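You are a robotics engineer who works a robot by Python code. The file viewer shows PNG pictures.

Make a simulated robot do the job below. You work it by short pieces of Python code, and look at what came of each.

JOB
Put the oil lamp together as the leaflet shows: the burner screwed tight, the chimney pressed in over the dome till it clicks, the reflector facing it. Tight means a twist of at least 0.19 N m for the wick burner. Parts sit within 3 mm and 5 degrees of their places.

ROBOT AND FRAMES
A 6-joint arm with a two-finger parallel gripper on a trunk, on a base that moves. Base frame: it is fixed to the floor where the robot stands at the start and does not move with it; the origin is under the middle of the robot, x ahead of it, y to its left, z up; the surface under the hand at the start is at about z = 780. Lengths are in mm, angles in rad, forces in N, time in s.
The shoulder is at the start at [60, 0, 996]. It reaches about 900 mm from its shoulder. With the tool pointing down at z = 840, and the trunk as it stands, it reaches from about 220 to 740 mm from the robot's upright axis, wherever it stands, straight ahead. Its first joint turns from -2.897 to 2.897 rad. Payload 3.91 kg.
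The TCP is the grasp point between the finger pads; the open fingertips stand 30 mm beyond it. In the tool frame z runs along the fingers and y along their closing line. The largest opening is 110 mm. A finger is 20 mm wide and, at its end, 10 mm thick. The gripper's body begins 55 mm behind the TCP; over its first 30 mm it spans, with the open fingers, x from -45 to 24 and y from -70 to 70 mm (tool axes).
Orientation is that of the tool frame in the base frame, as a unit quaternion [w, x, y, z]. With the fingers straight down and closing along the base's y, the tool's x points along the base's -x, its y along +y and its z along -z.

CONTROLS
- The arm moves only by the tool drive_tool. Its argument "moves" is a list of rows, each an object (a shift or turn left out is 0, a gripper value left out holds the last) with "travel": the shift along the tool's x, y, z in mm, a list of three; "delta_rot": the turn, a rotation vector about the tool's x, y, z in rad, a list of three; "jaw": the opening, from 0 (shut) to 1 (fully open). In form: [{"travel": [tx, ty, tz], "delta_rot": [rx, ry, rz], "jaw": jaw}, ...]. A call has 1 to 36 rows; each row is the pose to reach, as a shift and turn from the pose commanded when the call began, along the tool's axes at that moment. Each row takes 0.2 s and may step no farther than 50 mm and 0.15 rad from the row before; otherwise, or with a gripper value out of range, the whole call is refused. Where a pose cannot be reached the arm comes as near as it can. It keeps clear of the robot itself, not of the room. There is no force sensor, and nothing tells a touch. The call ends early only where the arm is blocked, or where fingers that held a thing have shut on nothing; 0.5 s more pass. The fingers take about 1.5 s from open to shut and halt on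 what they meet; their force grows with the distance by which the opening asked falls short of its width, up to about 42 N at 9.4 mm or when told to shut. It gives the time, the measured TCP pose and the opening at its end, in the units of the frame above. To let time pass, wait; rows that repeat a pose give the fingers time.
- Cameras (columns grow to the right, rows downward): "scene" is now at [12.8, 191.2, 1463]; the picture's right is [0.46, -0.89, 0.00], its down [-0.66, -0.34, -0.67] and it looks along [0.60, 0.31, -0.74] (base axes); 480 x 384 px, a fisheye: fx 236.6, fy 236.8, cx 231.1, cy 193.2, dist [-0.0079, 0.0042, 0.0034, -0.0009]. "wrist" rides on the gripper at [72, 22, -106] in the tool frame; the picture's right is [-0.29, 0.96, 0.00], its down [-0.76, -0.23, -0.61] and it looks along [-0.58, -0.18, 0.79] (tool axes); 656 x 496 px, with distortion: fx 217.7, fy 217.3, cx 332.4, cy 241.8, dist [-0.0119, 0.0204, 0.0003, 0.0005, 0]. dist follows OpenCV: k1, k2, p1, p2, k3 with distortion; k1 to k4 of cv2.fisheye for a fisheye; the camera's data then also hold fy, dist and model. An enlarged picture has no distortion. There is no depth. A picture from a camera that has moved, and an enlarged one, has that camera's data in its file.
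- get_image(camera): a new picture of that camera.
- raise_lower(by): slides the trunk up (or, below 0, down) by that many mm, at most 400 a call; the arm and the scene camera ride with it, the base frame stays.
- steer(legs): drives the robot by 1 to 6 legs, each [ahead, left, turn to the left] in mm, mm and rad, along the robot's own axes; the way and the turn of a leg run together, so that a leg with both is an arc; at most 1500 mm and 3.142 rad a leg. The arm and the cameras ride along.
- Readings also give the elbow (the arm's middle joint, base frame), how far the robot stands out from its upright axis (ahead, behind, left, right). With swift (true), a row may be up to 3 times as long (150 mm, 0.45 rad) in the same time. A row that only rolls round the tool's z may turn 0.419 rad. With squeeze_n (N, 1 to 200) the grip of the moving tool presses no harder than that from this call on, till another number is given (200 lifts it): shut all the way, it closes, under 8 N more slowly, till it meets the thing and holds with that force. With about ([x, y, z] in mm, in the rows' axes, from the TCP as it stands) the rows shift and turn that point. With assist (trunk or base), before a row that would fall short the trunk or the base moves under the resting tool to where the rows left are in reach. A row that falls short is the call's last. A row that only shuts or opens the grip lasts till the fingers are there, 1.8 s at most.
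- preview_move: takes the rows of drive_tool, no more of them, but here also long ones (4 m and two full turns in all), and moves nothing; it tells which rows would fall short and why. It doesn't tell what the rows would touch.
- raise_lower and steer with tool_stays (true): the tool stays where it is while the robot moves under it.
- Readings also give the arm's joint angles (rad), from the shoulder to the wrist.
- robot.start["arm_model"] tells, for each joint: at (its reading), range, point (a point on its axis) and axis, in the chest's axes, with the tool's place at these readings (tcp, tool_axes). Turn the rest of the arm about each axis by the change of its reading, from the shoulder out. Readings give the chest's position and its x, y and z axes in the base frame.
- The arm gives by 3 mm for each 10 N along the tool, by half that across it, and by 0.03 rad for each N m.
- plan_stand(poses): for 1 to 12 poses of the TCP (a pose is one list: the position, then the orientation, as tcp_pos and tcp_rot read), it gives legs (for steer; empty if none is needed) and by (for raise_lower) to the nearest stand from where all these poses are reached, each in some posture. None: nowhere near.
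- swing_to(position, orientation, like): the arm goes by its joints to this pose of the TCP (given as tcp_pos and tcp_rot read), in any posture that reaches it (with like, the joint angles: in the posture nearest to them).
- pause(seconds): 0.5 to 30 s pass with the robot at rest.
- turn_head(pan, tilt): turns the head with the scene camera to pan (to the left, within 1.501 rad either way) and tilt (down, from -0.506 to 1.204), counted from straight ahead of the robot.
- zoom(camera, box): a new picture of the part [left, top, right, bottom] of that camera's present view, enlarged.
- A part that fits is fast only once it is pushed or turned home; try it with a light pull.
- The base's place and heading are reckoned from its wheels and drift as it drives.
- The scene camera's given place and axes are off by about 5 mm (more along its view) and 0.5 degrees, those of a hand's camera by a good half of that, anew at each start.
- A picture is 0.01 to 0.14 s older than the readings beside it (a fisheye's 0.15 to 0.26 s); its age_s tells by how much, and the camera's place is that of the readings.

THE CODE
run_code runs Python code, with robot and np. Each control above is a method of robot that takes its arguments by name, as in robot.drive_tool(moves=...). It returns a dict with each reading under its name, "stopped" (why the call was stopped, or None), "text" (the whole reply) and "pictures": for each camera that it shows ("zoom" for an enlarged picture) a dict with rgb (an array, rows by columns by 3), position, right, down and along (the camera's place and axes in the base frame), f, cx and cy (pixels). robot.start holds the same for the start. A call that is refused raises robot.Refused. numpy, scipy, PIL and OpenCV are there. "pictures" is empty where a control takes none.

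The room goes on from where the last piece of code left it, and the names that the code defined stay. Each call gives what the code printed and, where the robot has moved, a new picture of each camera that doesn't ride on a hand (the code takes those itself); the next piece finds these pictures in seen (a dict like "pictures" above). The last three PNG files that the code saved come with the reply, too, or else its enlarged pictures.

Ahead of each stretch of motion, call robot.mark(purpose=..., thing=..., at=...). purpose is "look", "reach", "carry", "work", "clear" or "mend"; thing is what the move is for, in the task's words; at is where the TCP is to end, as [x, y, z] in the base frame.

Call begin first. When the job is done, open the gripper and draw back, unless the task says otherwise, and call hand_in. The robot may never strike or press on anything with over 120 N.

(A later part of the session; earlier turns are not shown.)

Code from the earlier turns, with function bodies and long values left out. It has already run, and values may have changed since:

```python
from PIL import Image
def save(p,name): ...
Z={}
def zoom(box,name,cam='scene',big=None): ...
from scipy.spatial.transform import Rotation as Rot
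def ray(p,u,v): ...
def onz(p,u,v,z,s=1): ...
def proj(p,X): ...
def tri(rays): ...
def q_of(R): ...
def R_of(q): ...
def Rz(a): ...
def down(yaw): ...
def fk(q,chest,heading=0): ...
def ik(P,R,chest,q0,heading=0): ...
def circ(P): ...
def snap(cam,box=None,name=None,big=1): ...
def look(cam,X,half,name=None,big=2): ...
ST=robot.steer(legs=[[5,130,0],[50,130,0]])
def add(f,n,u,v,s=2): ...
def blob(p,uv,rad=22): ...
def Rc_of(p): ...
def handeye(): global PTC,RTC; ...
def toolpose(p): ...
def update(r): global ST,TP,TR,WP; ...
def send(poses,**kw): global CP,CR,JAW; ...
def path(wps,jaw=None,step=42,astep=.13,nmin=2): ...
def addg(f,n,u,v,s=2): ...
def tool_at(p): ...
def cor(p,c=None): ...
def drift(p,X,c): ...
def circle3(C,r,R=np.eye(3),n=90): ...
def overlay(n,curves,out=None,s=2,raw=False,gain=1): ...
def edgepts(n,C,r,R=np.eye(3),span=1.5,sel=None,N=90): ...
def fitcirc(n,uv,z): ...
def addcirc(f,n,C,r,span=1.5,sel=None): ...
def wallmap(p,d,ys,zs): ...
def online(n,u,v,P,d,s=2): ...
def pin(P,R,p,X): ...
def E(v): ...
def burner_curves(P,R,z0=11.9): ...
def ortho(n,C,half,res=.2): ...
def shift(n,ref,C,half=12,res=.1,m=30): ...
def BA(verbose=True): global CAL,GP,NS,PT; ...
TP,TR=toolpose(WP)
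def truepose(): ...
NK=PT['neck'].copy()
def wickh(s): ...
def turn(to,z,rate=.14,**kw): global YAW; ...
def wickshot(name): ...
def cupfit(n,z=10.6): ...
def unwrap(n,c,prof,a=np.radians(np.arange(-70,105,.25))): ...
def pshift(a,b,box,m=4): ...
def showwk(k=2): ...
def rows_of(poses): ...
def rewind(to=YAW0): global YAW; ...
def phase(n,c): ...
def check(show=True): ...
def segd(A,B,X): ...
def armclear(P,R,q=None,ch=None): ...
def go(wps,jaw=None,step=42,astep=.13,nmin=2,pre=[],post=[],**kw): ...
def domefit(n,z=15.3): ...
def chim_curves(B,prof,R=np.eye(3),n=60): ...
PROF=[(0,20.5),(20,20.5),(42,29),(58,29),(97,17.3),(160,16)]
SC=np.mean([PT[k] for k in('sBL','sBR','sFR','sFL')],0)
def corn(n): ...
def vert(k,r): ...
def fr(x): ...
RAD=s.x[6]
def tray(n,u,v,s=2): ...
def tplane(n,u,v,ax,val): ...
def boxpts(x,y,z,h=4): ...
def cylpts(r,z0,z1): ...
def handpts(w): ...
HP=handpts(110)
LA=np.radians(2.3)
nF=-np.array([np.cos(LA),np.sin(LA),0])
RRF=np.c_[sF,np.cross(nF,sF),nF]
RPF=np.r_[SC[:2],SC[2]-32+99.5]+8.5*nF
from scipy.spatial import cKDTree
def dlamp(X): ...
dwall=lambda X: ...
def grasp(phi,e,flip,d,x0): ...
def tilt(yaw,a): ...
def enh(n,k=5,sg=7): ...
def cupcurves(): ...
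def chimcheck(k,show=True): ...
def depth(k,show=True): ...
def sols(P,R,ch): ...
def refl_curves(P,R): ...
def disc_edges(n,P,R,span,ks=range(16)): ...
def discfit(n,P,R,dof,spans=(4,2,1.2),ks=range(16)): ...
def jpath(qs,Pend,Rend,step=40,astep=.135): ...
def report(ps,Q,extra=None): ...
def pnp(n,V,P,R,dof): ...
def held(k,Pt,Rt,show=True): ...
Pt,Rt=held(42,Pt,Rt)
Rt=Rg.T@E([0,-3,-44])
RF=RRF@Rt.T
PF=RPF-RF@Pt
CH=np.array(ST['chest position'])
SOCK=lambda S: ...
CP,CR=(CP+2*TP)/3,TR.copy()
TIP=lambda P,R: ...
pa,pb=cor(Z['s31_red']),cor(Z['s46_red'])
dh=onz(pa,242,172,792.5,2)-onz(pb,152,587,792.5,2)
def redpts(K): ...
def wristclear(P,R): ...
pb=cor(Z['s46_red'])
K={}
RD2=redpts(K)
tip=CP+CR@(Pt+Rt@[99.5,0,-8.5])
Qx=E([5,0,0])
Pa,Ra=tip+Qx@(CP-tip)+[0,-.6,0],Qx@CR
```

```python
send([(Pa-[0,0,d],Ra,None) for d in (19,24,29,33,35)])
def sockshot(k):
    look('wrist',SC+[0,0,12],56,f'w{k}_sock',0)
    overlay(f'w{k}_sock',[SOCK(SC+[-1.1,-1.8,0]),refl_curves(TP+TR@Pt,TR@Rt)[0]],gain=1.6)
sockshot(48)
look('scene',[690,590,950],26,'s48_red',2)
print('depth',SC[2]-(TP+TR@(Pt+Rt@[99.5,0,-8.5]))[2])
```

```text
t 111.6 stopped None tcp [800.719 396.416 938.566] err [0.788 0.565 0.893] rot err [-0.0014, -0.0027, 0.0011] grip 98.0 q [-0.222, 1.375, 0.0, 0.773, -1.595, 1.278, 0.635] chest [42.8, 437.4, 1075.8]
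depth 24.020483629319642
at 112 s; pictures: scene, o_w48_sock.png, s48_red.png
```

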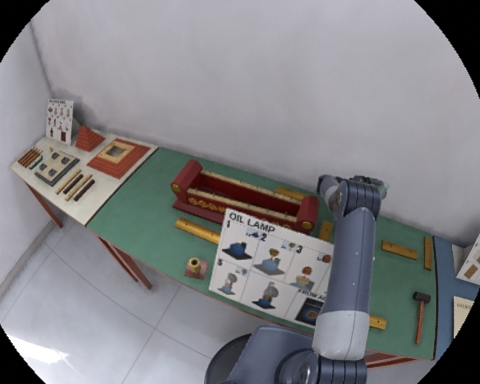

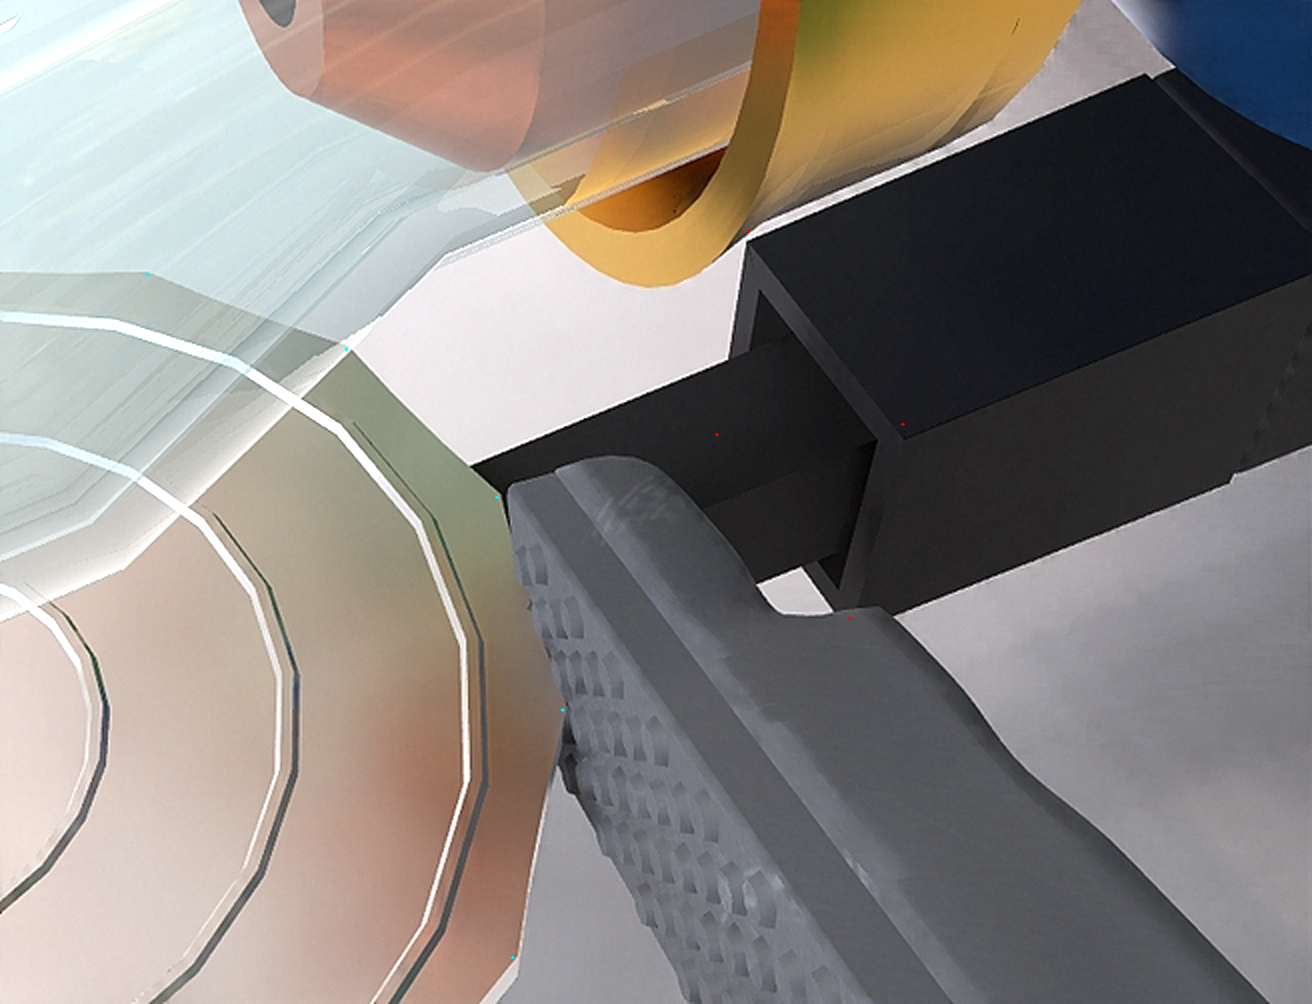

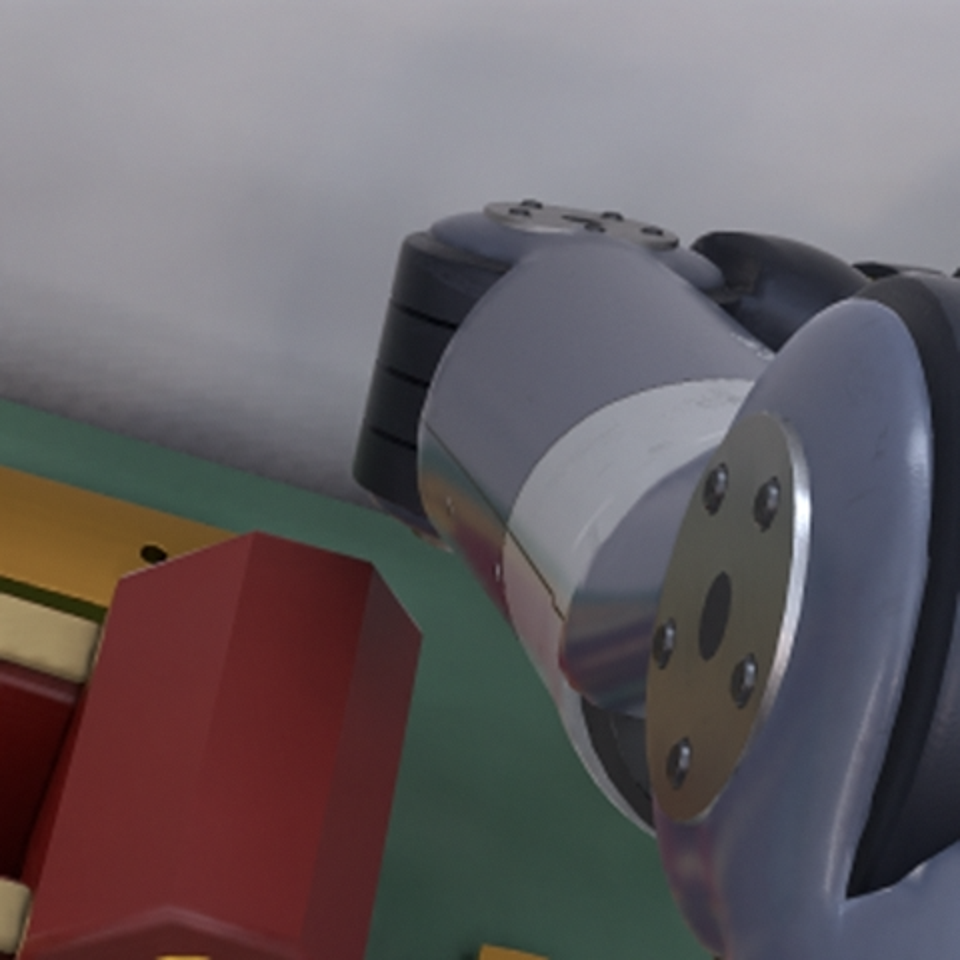

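```python
C0=CP+CR@Pt;P0_,R0_=CP.copy(),CR.copy()
def about(ang,d):
    Q_=Rot.from_rotvec(-nF*np.radians(ang)).as_matrix();return C0+Q_@(P0_-C0)-[0,0,d],Q_@R0_
robot.mark(purpose='work',thing='reflector',at=about(3.5,11)[0].tolist())
JW=103/110
send([(CP,CR,JW)]+[(*about(a,d),JW) for a,d in((1,2),(2.2,5),(3.2,8),(3.5,10.5),(3.5,12.3))])
def rel(k,Pg):
    n=f'w{k}_refl';look('wrist',Pg+[0,0,-22],105,n,0);return n
n=rel(49,RPF)
overlay(n,refl_curves(RPF+[-.5,-1,0],RRF)[:1]+[SOCK(SC+[-.5,-1,0])],gain=1.3)
look('wrist',RPF+[0,8,52],30,'w49_top',1.5)
look('scene',[690,590,950],26,'s49_red',1.5)
```

```text
t 113.2 stopped None tcp [799.912 395.879 932.556] err [-0.031  0.323  5.571] rot err [-0.0088, -0.0051, -0.0008] grip 103.6 q [-0.22, 1.37, 0.0, 0.773, -1.553, 1.248, 0.642] chest [42.9, 437.7, 1077.0]
at 113 s; pictures: scene, o_w49_refl.png, w49_top.png, s49_red.png
```

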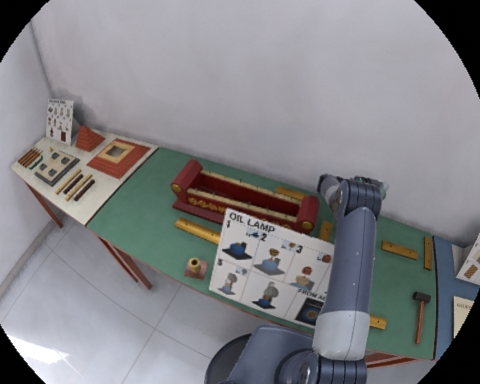

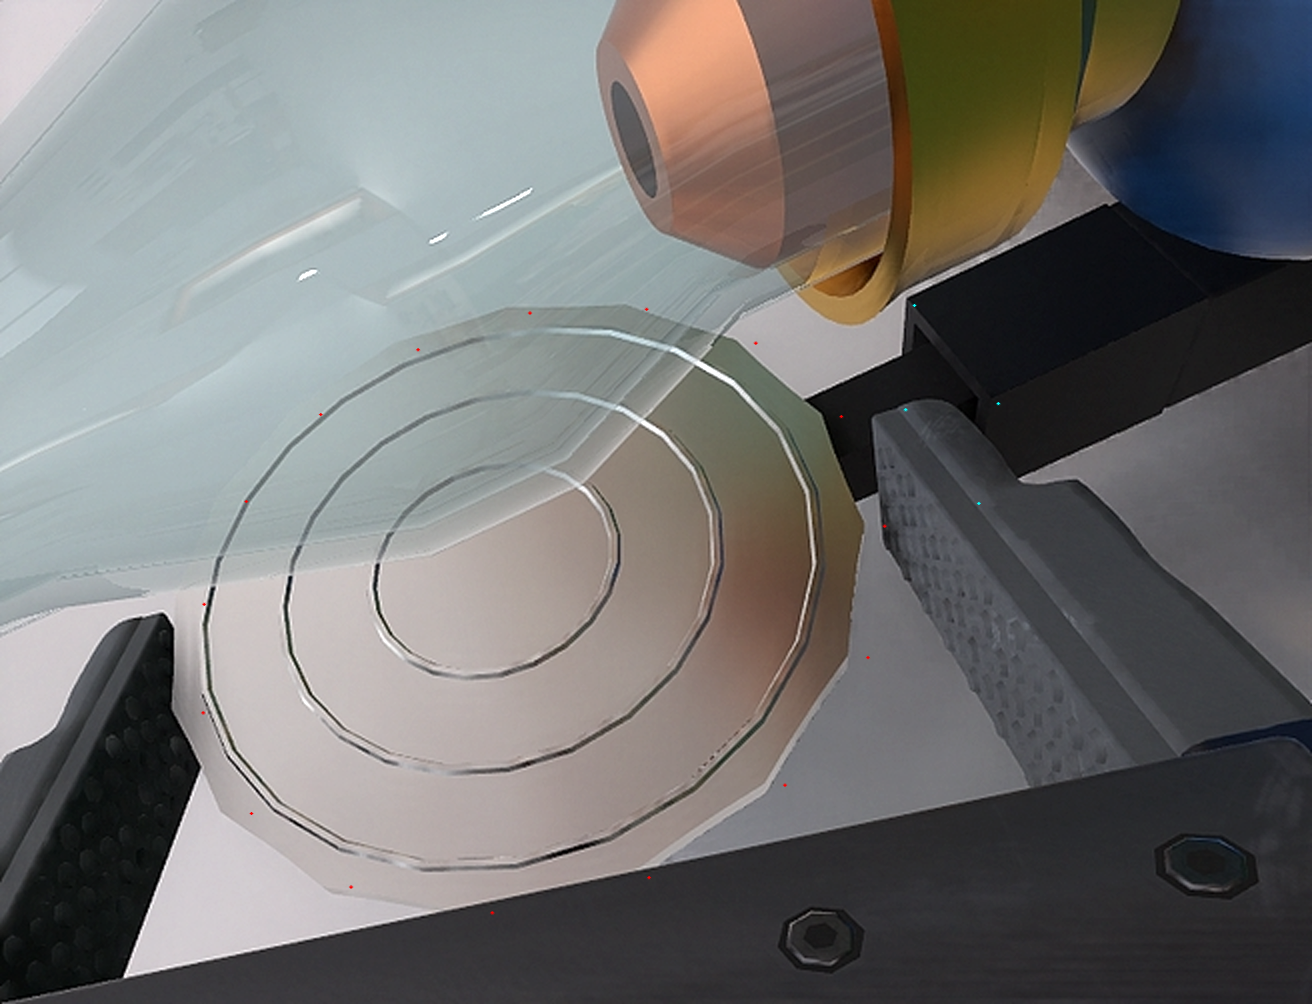

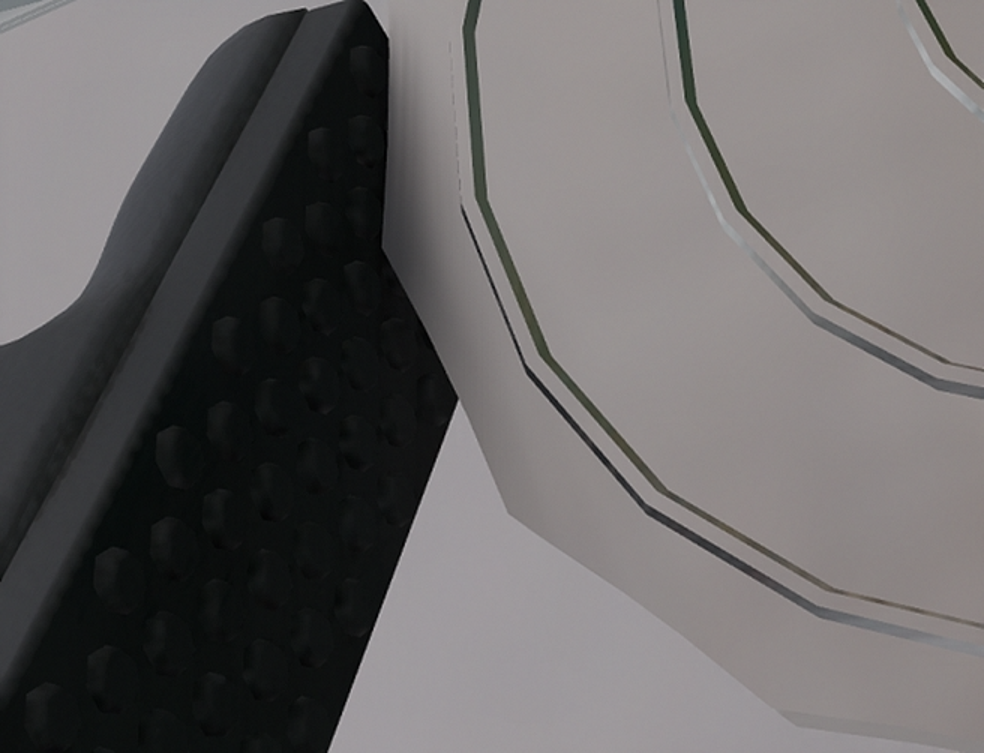

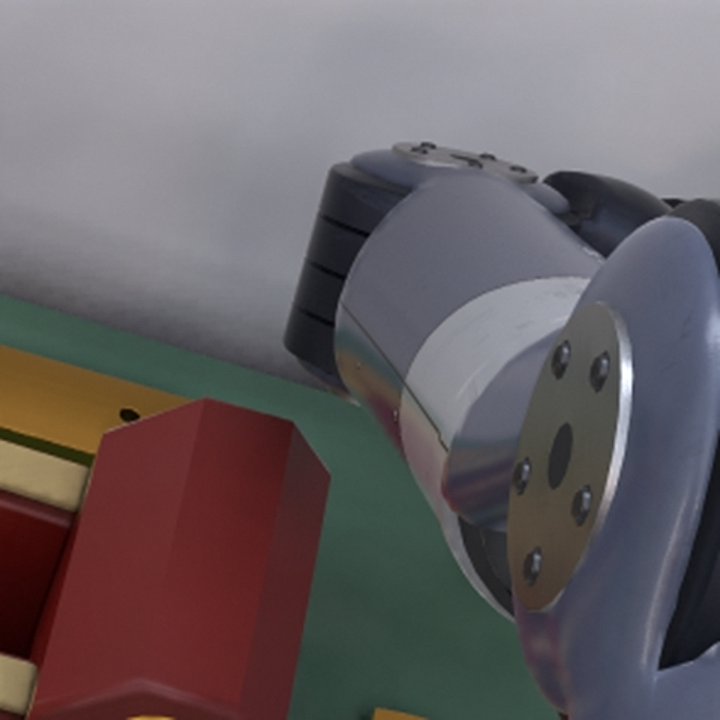

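```python
def online2(n,u,v,P,d,s=2):
    o,e=ray(corn(n),(u+.5)/s-.5,(v+.5)/s-.5);t=np.linalg.lstsq(np.c_[d,-e],o-P,rcond=None)[0]
    return t[0],(o+e*t[1])-(P+np.array(d)*t[0])
BL=SC+Rz(LA)@[6.4,6.4,0]
print('bore floor',online2('w7_font',237,296,BL,[0,0,-1]),online2('w8_cup',206,197,BL,[0,0,-1]))
def bore(d): return np.concatenate([np.linspace(SC+Rz(LA)@[a*6.4,b*6.4,-d],SC+Rz(LA)@[b*6.4,-a*6.4,-d],6) for a,b in((1,1),(1,-1),(-1,-1),(-1,1))])
Z['w7c']=corn('w7_font');overlay('w7c',[bore(28),bore(32),SOCK(SC)],s=6,raw=True,gain=3.5);Image.open('o_w7c.png').crop((330,480,1230,1450)).save('o_w7c.png')
V={0:(820,412),1:(864,523),2:(845,657),3:(762,786),6:(327,888),7:(224,812),8:(173,709),15:(738,339),14:(630,305),13:(512,308)}
P5,R5=pnp('w49_refl',V,RPF+[0,0,4],RRF,[0,1,2,3,4,5]);print(P5-RPF,np.degrees(Rot.from_matrix(R5@RRF.T).as_rotvec()))
print([onz(cor(Z['w49_refl']),*uv,SC[2]+1,2)-S for uv,S in zip([(909,301),(992,395)],SOCK(SC)[[2,3]])])
```

```text
bore floor (np.float64(29.32865944639105), array([-0.147,  0.057,  0.   ])) (np.float64(33.57066235016772), array([ 0.411, -0.187,  0.   ]))
pnp 1.52
[-2.797 -1.431  2.636] [ 0.004 -0.549 -0.304]
[array([-1.999, -0.789,  1.   ]), array([-2.492, -1.241,  1.   ])]
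at 113 s; pictures: o_w7c.png
```

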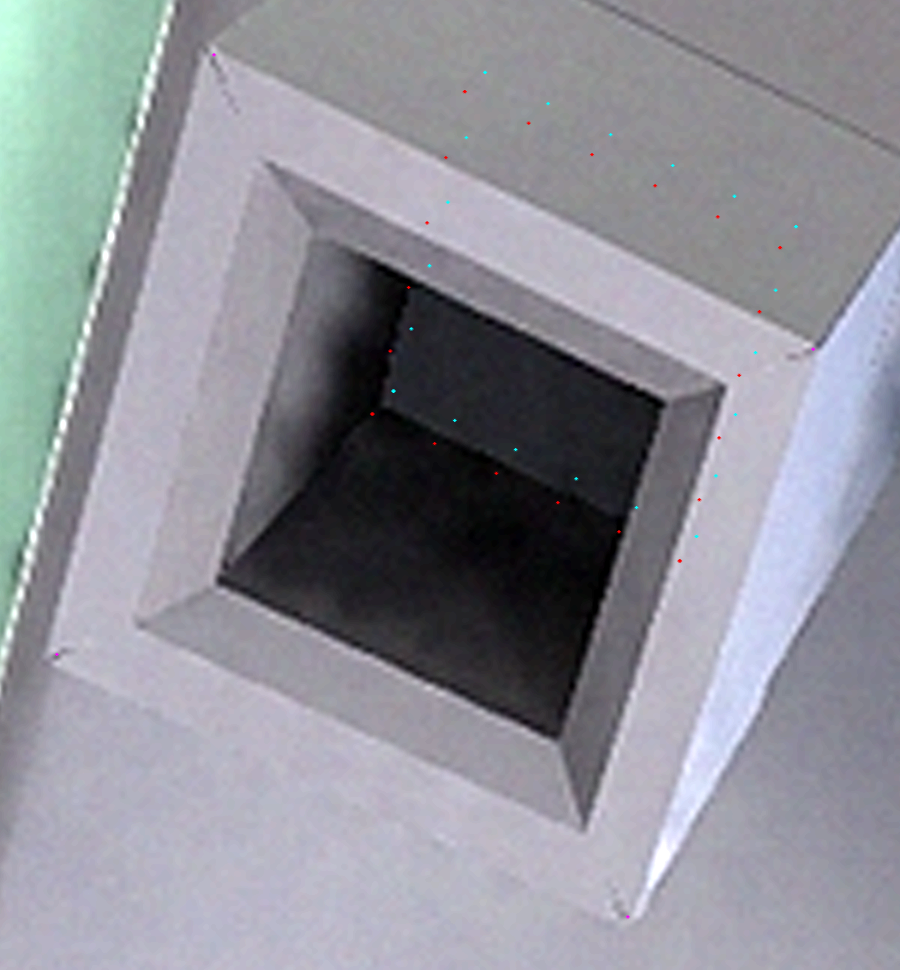

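```python
BX=[372,130,492,221]
def gap(k):
    snap('wrist',BX,f'g{k}',0);im=np.clip(Z[f'g{k}']['rgb']*1.6,0,255).astype(np.uint8);Image.fromarray(im).resize((1312,992),Image.BICUBIC).save(f'g{k}.png')
gap(0)
send([(*about(3.5,d),JW) for d in (9,5.5,3,1.8)])
gap(1)
```

```text
t 114.3 stopped None tcp [799.408 396.199 938.134] err [-0.535  0.643  0.649] rot err [-0.0038, 0.0028, -0.0003] grip 102.8 q [-0.218, 1.351, 0.0, 0.787, -1.545, 1.243, 0.632] chest [45.7, 437.7, 1076.4]
at 114 s; pictures: scene, g0.png, g1.png
```

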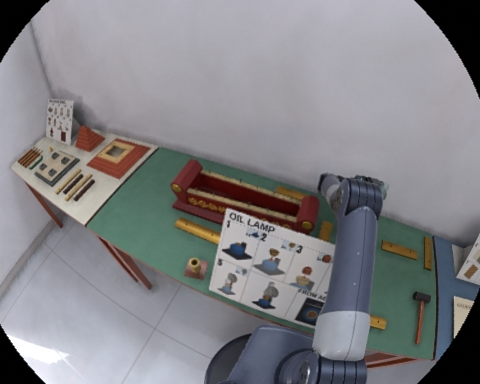

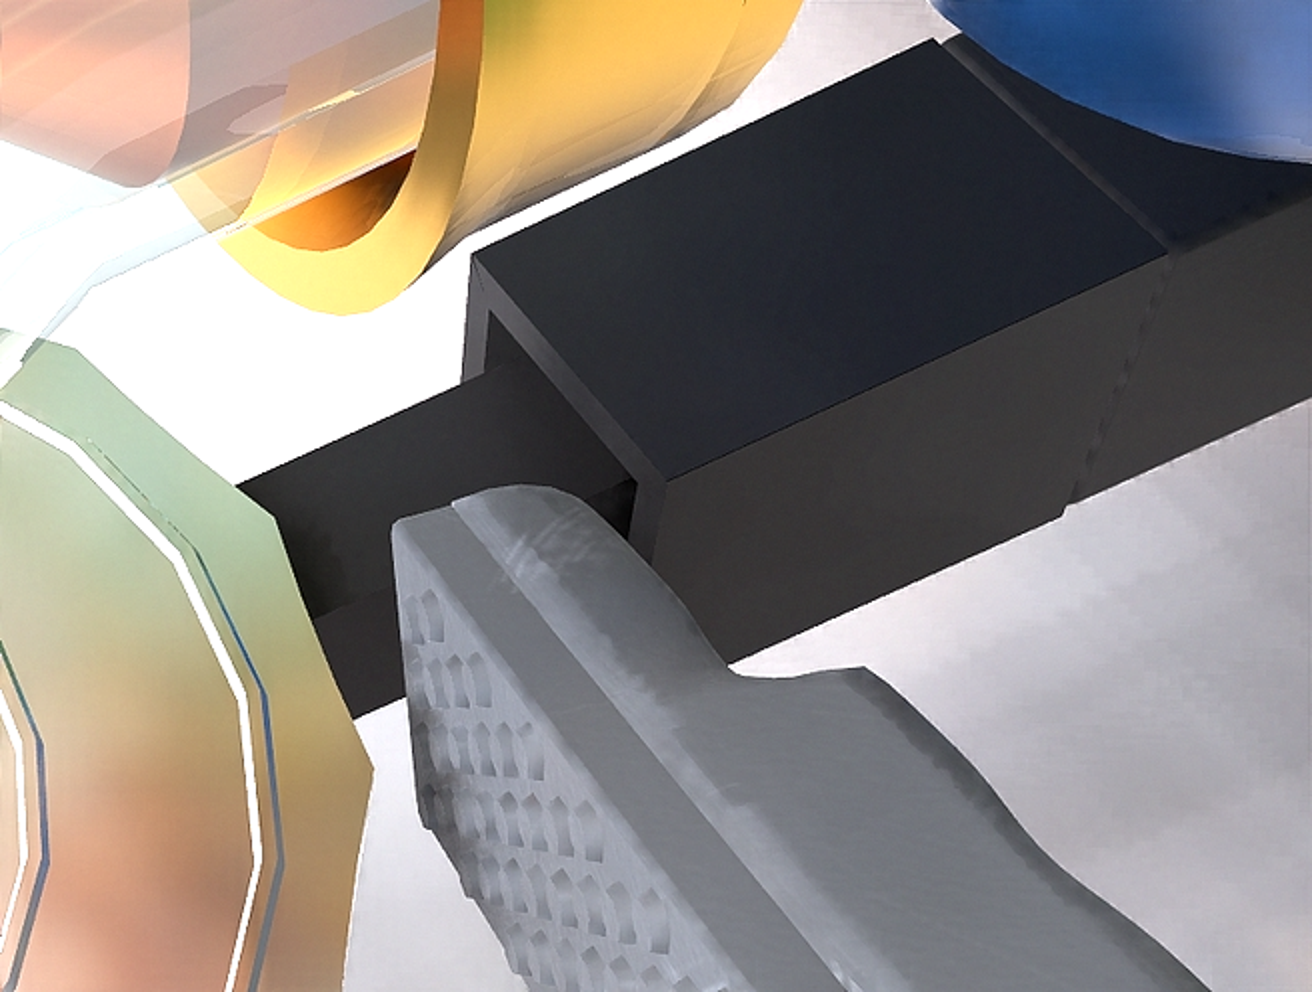

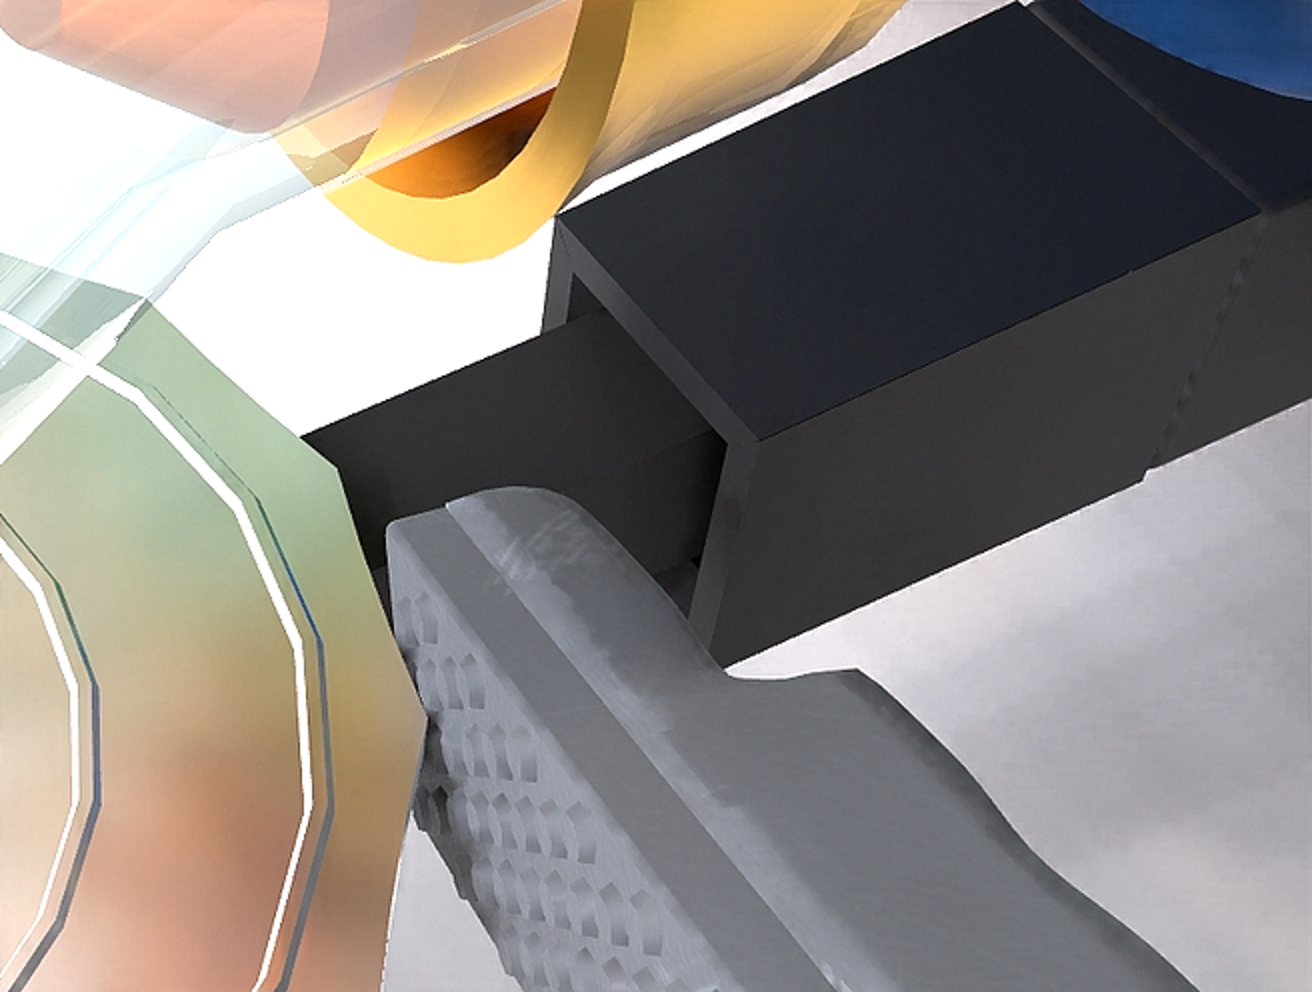

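```python
send([(*about(3.5,d),JW) for d in (4,6)])
gap(2)
def stemgap(n,v0,c1,c2):
    p=cor(Z[n]);off=np.mean([onz(p,*uv,SC[2]+.5,2)-S for uv,S in zip([c1,c2],SOCK(SC)[[2,3]])],0)
    h,e=online(n,*v0,SC+off+8.5*nF,[0,0,1]);return 'depth',round(99.5-RAD-h,2),'side',e
print(stemgap('g0',(277,518),(471,254),(667,478)),stemgap('g1',(338,468),(555,217),(758,441)))
```

```text
t 115.2 stopped None tcp [801.339 394.511 934.534] err [ 1.395 -1.045  1.249] rot err [-0.0049, 0.0008, -0.0011] grip 102.9 q [-0.22, 1.361, 0.0, 0.78, -1.546, 1.244, 0.635] chest [45.7, 437.7, 1076.4]
('depth', np.float64(30.38), 'side', array([-0.138, -0.189,  0.   ])) ('depth', np.float64(29.36), 'side', array([-0.958, -1.289, -0.   ]))
at 115 s; pictures: scene, g2.png
```

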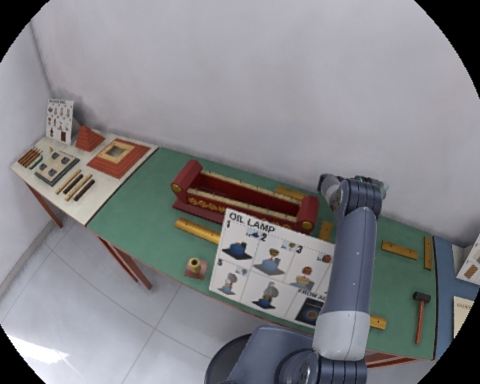

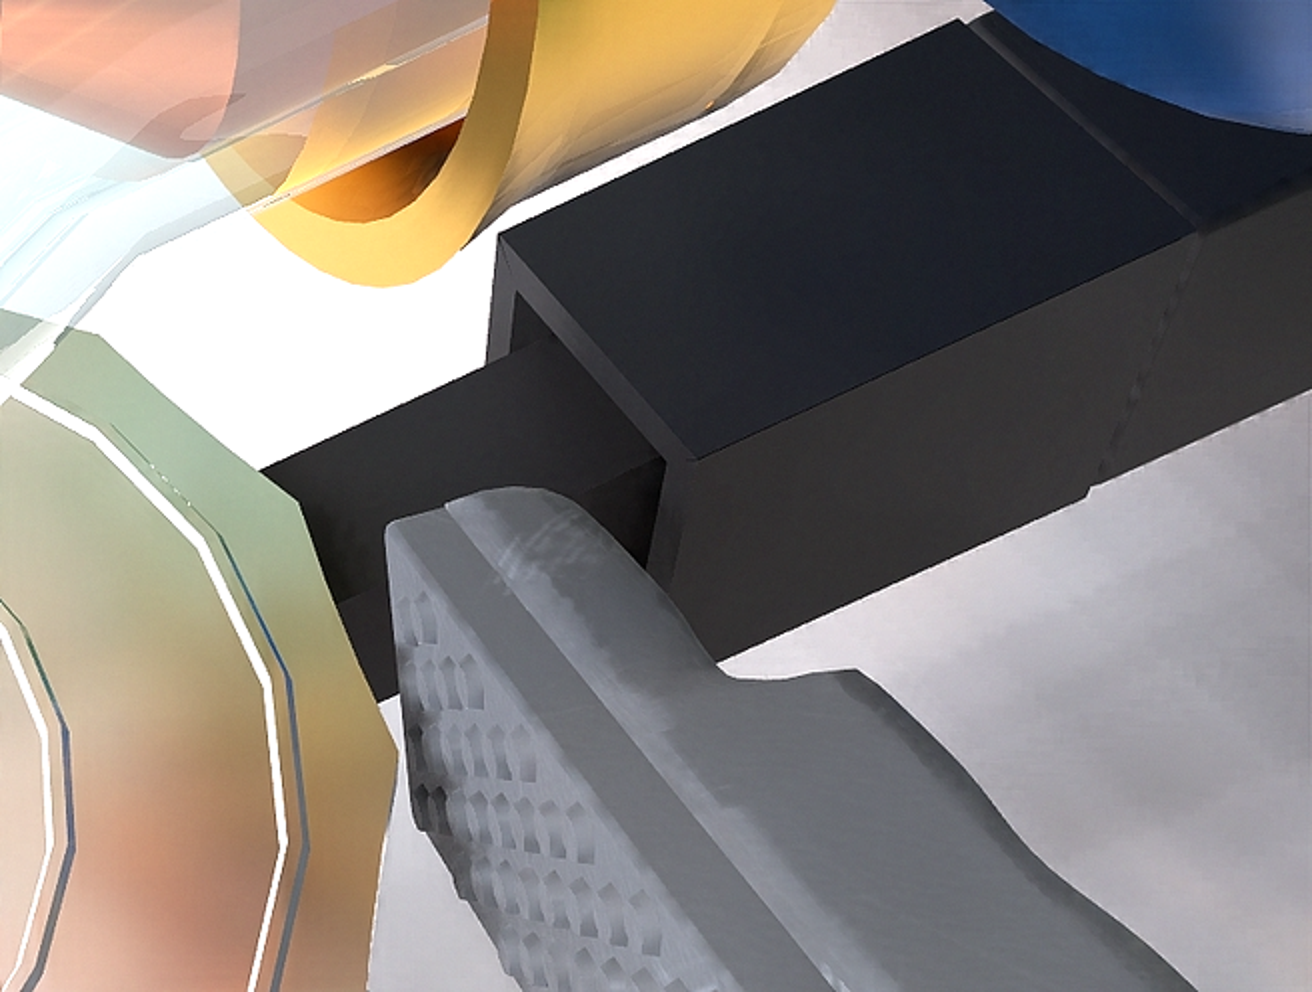

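```python
print(stemgap('g2',(300,503),(498,235),(695,459)))
Cn=C0-[0,0,6]
DISC=np.concatenate([[vert(k,r)+[0,0,z] for k in np.arange(0,16,.1)] for r in (50.8,46,40) for z in (0,-2.5)]+[boxpts((45,75),(-6,6),(-14.5,-2.5),1.5)])@RRF.T+Cn;KD=cKDTree(DISC)
def wp(ang,dx,dy,dz): P,R=about(ang,6);return (P+[dx,dy,dz],R)
ps=path([wp(5,0,14,0),wp(8,-2,45,8),wp(11,-12,90,45),wp(13,-50,150,130),wp(13,-110,200,185)],step=30)
for P,R,_ in ps:
    X=handpts(106)@R.T+P;print(np.round(P),'disc',KD.query(X)[0].min().round(1),'lamp',dlamp(X).min().round(1),'wall',dwall(X).min().round(),'red',wristclear(P,R),cKDTree(RD2).query(X)[0].min().round(),armclear(P,R)[1:])
print(robot.preview_move(moves=rows_of(ps))['text'])
```

```text
('depth', np.float64(30.1), 'side', array([-0.086, -0.117,  0.   ]))
[800. 407. 934.] disc 0.3 lamp 11.4 wall 38.0 red (np.float64(19.5), np.float64(25.7)) 27.0 (np.float64(0.0), 'upper', 124, 'fore', 98, 'hand', 297)
[799. 429. 939.] disc 5.9 lamp 30.6 wall 38.0 red (np.float64(30.8), np.float64(36.1)) 37.0 (np.float64(0.0), 'upper', 128, 'fore', 101, 'hand', 295)
[796. 454. 952.] disc 26.1 lamp 40.1 wall 39.0 red (np.float64(46.4), np.float64(57.0)) 44.0 (np.float64(0.0), 'upper', 137, 'fore', 109, 'hand', 291)
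[791. 475. 971.] disc 46.3 lamp 51.5 wall 43.0 red (np.float64(68.8), np.float64(82.1)) 47.0 (np.float64(0.0), 'upper', 150, 'fore', 119, 'hand', 285)
[784. 494. 993.] disc 65.4 lamp 64.7 wall 48.0 red (np.float64(93.5), np.float64(108.9)) 55.0 (np.float64(0.0), 'upper', 162, 'fore', 131, 'hand', 280)
[ 776.  510. 1015.] disc 86.2 lamp 81.7 wall 56.0 red (np.float64(120.7), np.float64(136.8)) 71.0 (np.float64(0.0), 'upper', 176, 'fore', 143, 'hand', 275)
[ 766.  524. 1038.] disc 108.8 lamp 90.0 wall 65.0 red (np.float64(148.5), np.float64(164.7)) 82.0 (np.float64(0.0), 'upper', 191, 'fore', 156, 'hand', 271)
[ 755.  538. 1060.] disc 133.3 lamp 90.0 wall 75.0 red (np.float64(175.2), np.float64(191.5)) 94.0 (np.float64(0.0), 'upper', 204, 'fore', 168, 'hand', 267)
[ 741.  554. 1079.] disc 159.1 lamp 90.0 wall 88.0 red (np.float64(199.8), np.float64(216.1)) 105.0 (np.float64(0.0), 'upper', 216, 'fore', 178, 'hand', 262)
[ 724.  569. 1097.] disc 185.5 lamp 90.0 wall 105.0 red (np.float64(222.5), np.float64(238.8)) 113.0 (np.float64(0.0), 'upper', 229, 'fore', 188, 'hand', 256)
[ 708.  582. 1110.] disc 208.4 lamp 90.0 wall 120.0 red (np.float64(240.6), np.float64(256.9)) 120.0 (np.float64(0.0), 'upper', 239, 'fore', 195, 'hand', 249)
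[ 696.  590. 1119.] disc 223.6 lamp 90.0 wall 131.0 red (np.float64(252.1), np.float64(268.3)) 125.0 (np.float64(0.0), 'upper', 246, 'fore', 200, 'hand', 245)
[ 690.  594. 1123.] disc 231.2 lamp 90.0 wall 137.0 red (np.float64(257.6), np.float64(273.9)) 128.0 (np.float64(0.0), 'upper', 249, 'fore', 201, 'hand', 243)
every row is in reach
at 115 s; pictures: scene
```

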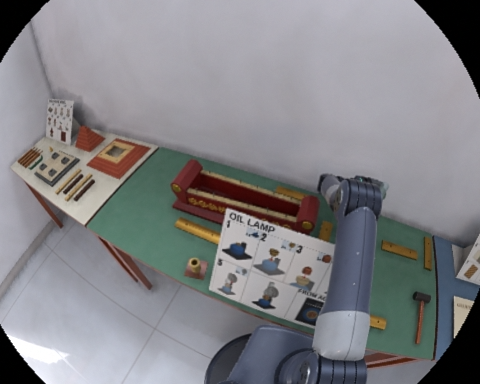

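```python
ps=path([wp(4.5,0,14,3),wp(8,-2,45,11),wp(11,-12,90,45),wp(13,-50,150,130),wp(13,-110,200,185)],jaw=1.0,step=28)
print([(KD.query(HP@R.T+P)[0].min().round(1),dlamp(HP@R.T+P).min().round(1)) for P,R,_ in [(CP,CR,1)]+ps[:4]])
robot.mark(purpose='clear',thing='reflector',at=ps[-1][0].tolist())
send([(CP,CR,1.0)]+ps)
look('scene',[785,370,905],32,'final',2)
RPF2=RPF+[-1,-.8,2]
overlay('final',refl_curves(RPF2,RRF)[:1]+chim_curves([NK[0]-1,NK[1]-.8,871.6],[PROF[0],PROF[-1]])+[[PT['bFL'],PT['bFR']]])
look('wrist',[785,370,915],100,'finalw',1.5)
```

```text
[(np.float64(4.1), np.float64(3.8)), (np.float64(4.6), np.float64(10.3)), (np.float64(9.6), np.float64(29.4)), (np.float64(24.9), np.float64(37.8)), (np.float64(42.7), np.float64(47.9))]
t 118.9 stopped None tcp [ 688.396  594.994 1122.242] err [-1.599  0.727 -0.298] rot err [-0.005, -0.0025, 0.0043] grip 110.1 q [-0.585, 0.932, 0.0, 0.93, -1.223, 1.541, 0.473] chest [45.2, 438.2, 1076.4]
at 119 s; pictures: scene, final.png, o_final.png, finalw.png
```

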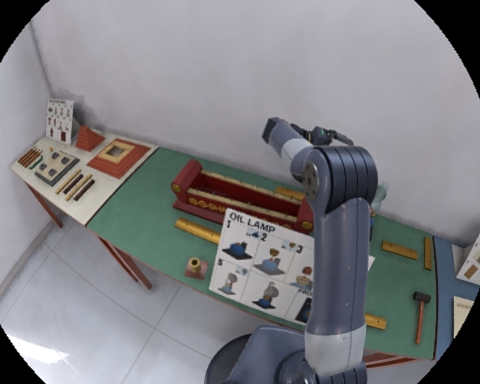

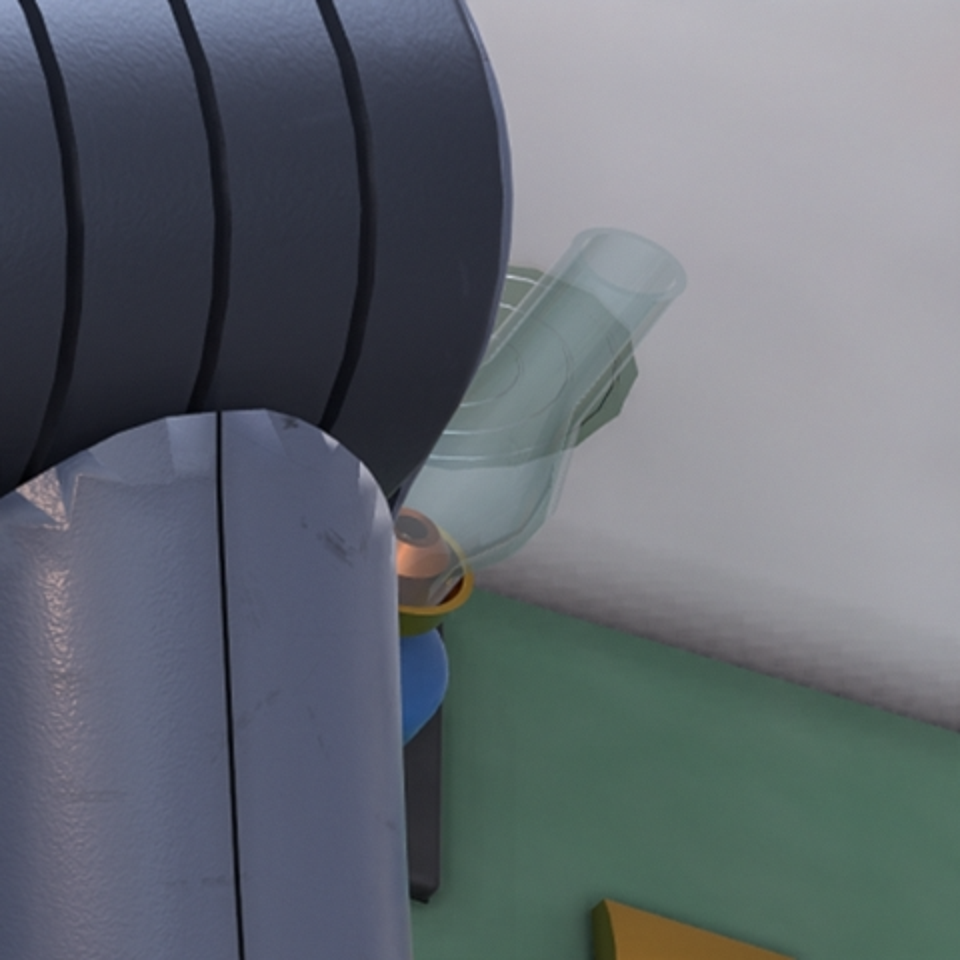

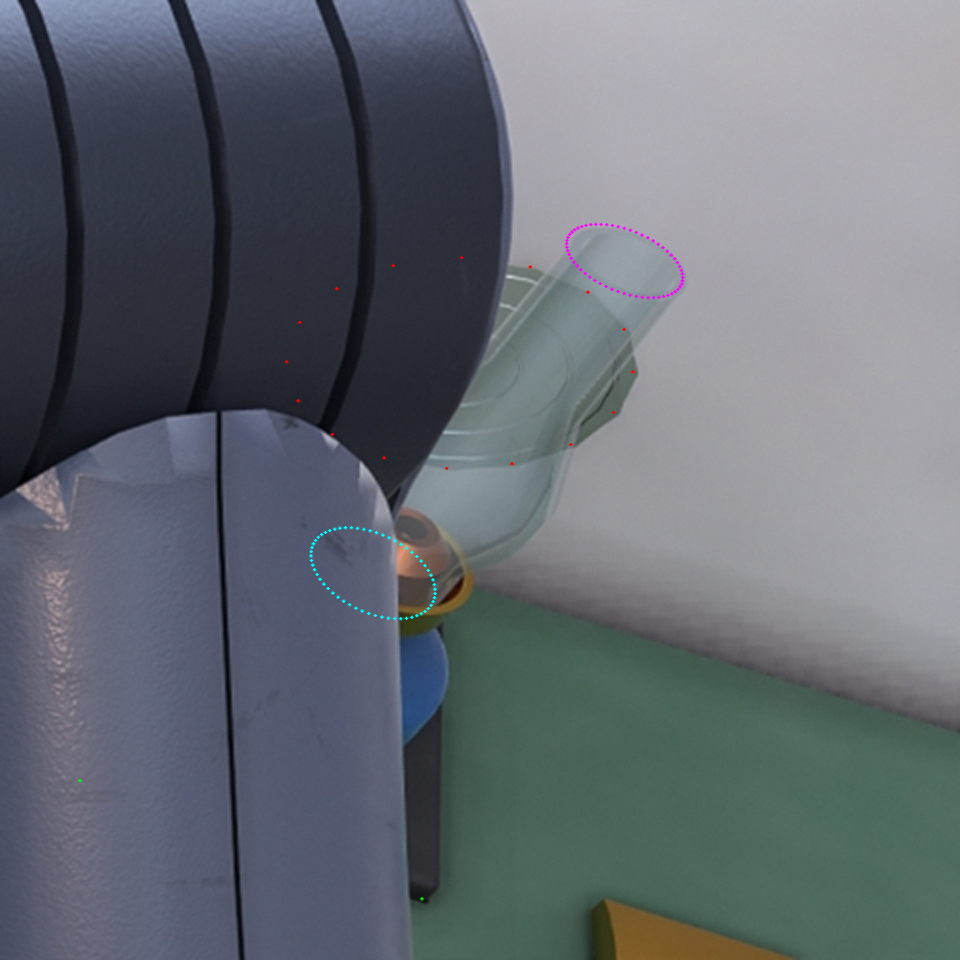

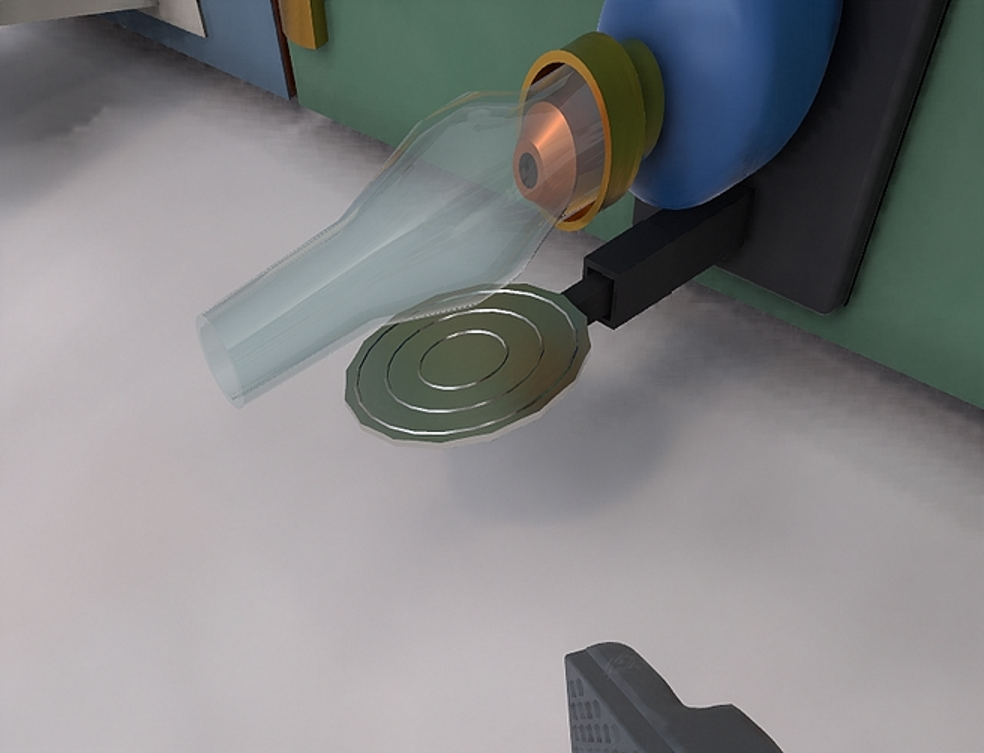

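```python
look('wrist',[800,370,905],50,'finalw2',0)
Cc,rc=addcirc(None,'finalw2',[NK[0]-1,NK[1]-1.5,883.4],26.2,2.0,sel=lambda a:(a>20)&(a<200));o2=Cc-[NK[0],NK[1],883.4];print(o2)
overlay('finalw2',refl_curves(RPF+[0,0,2]+o2,RRF)[:1]+[SOCK(SC+o2),circle3(Cc,26.2),circle3(Cc+[0,0,15.3],8.95)])
```

```text
None finalw2 [754.89  368.017 883.4  ] 25.81 0.041
[-2.357 -1.343  0.   ]
at 119 s; pictures: o_finalw2.png
```

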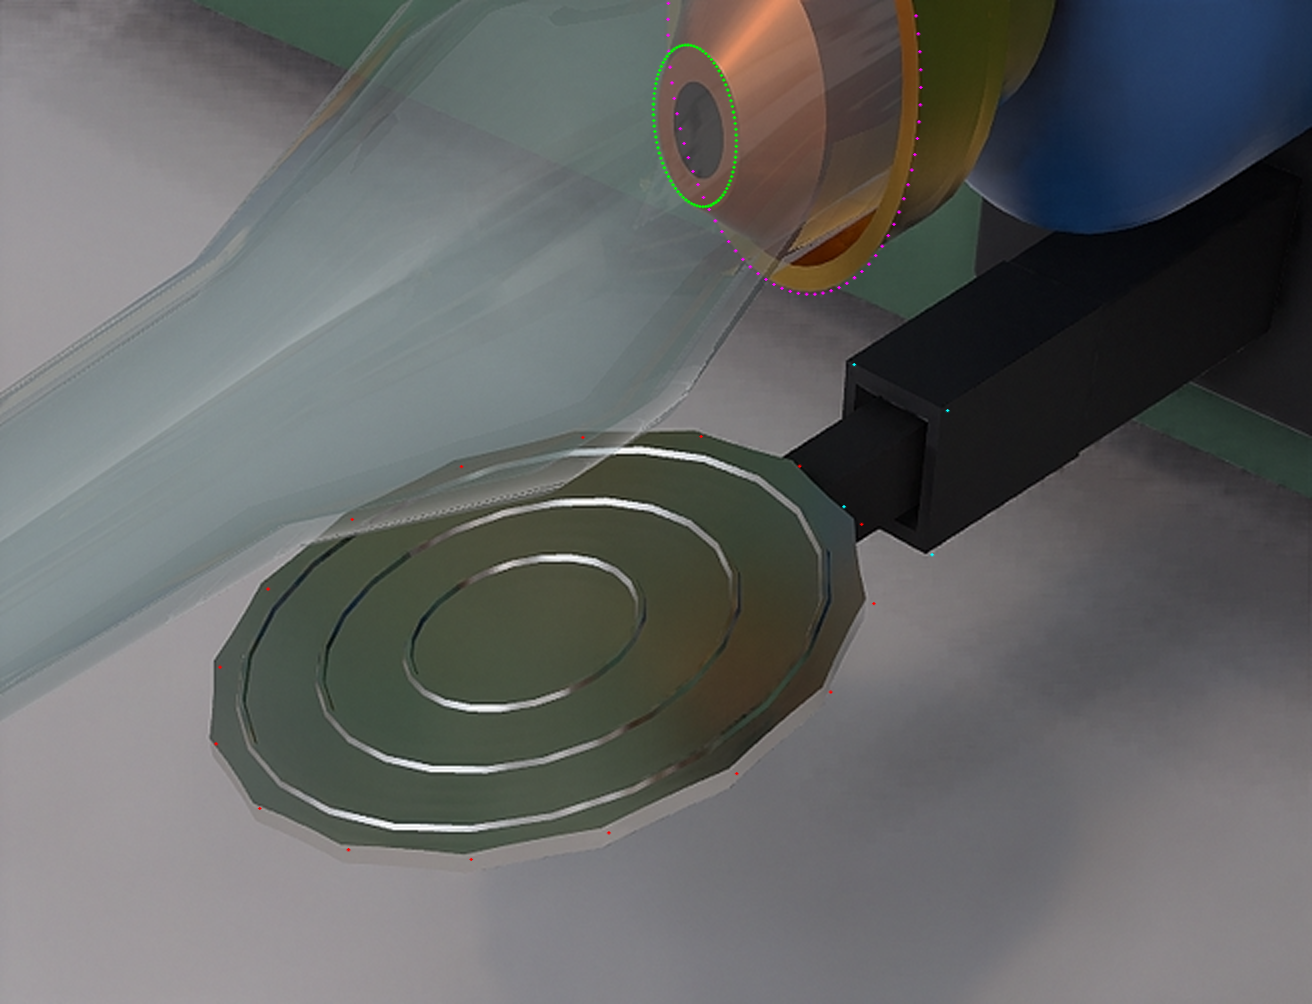

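Request:
hand_in()

```text
Handed in.
```

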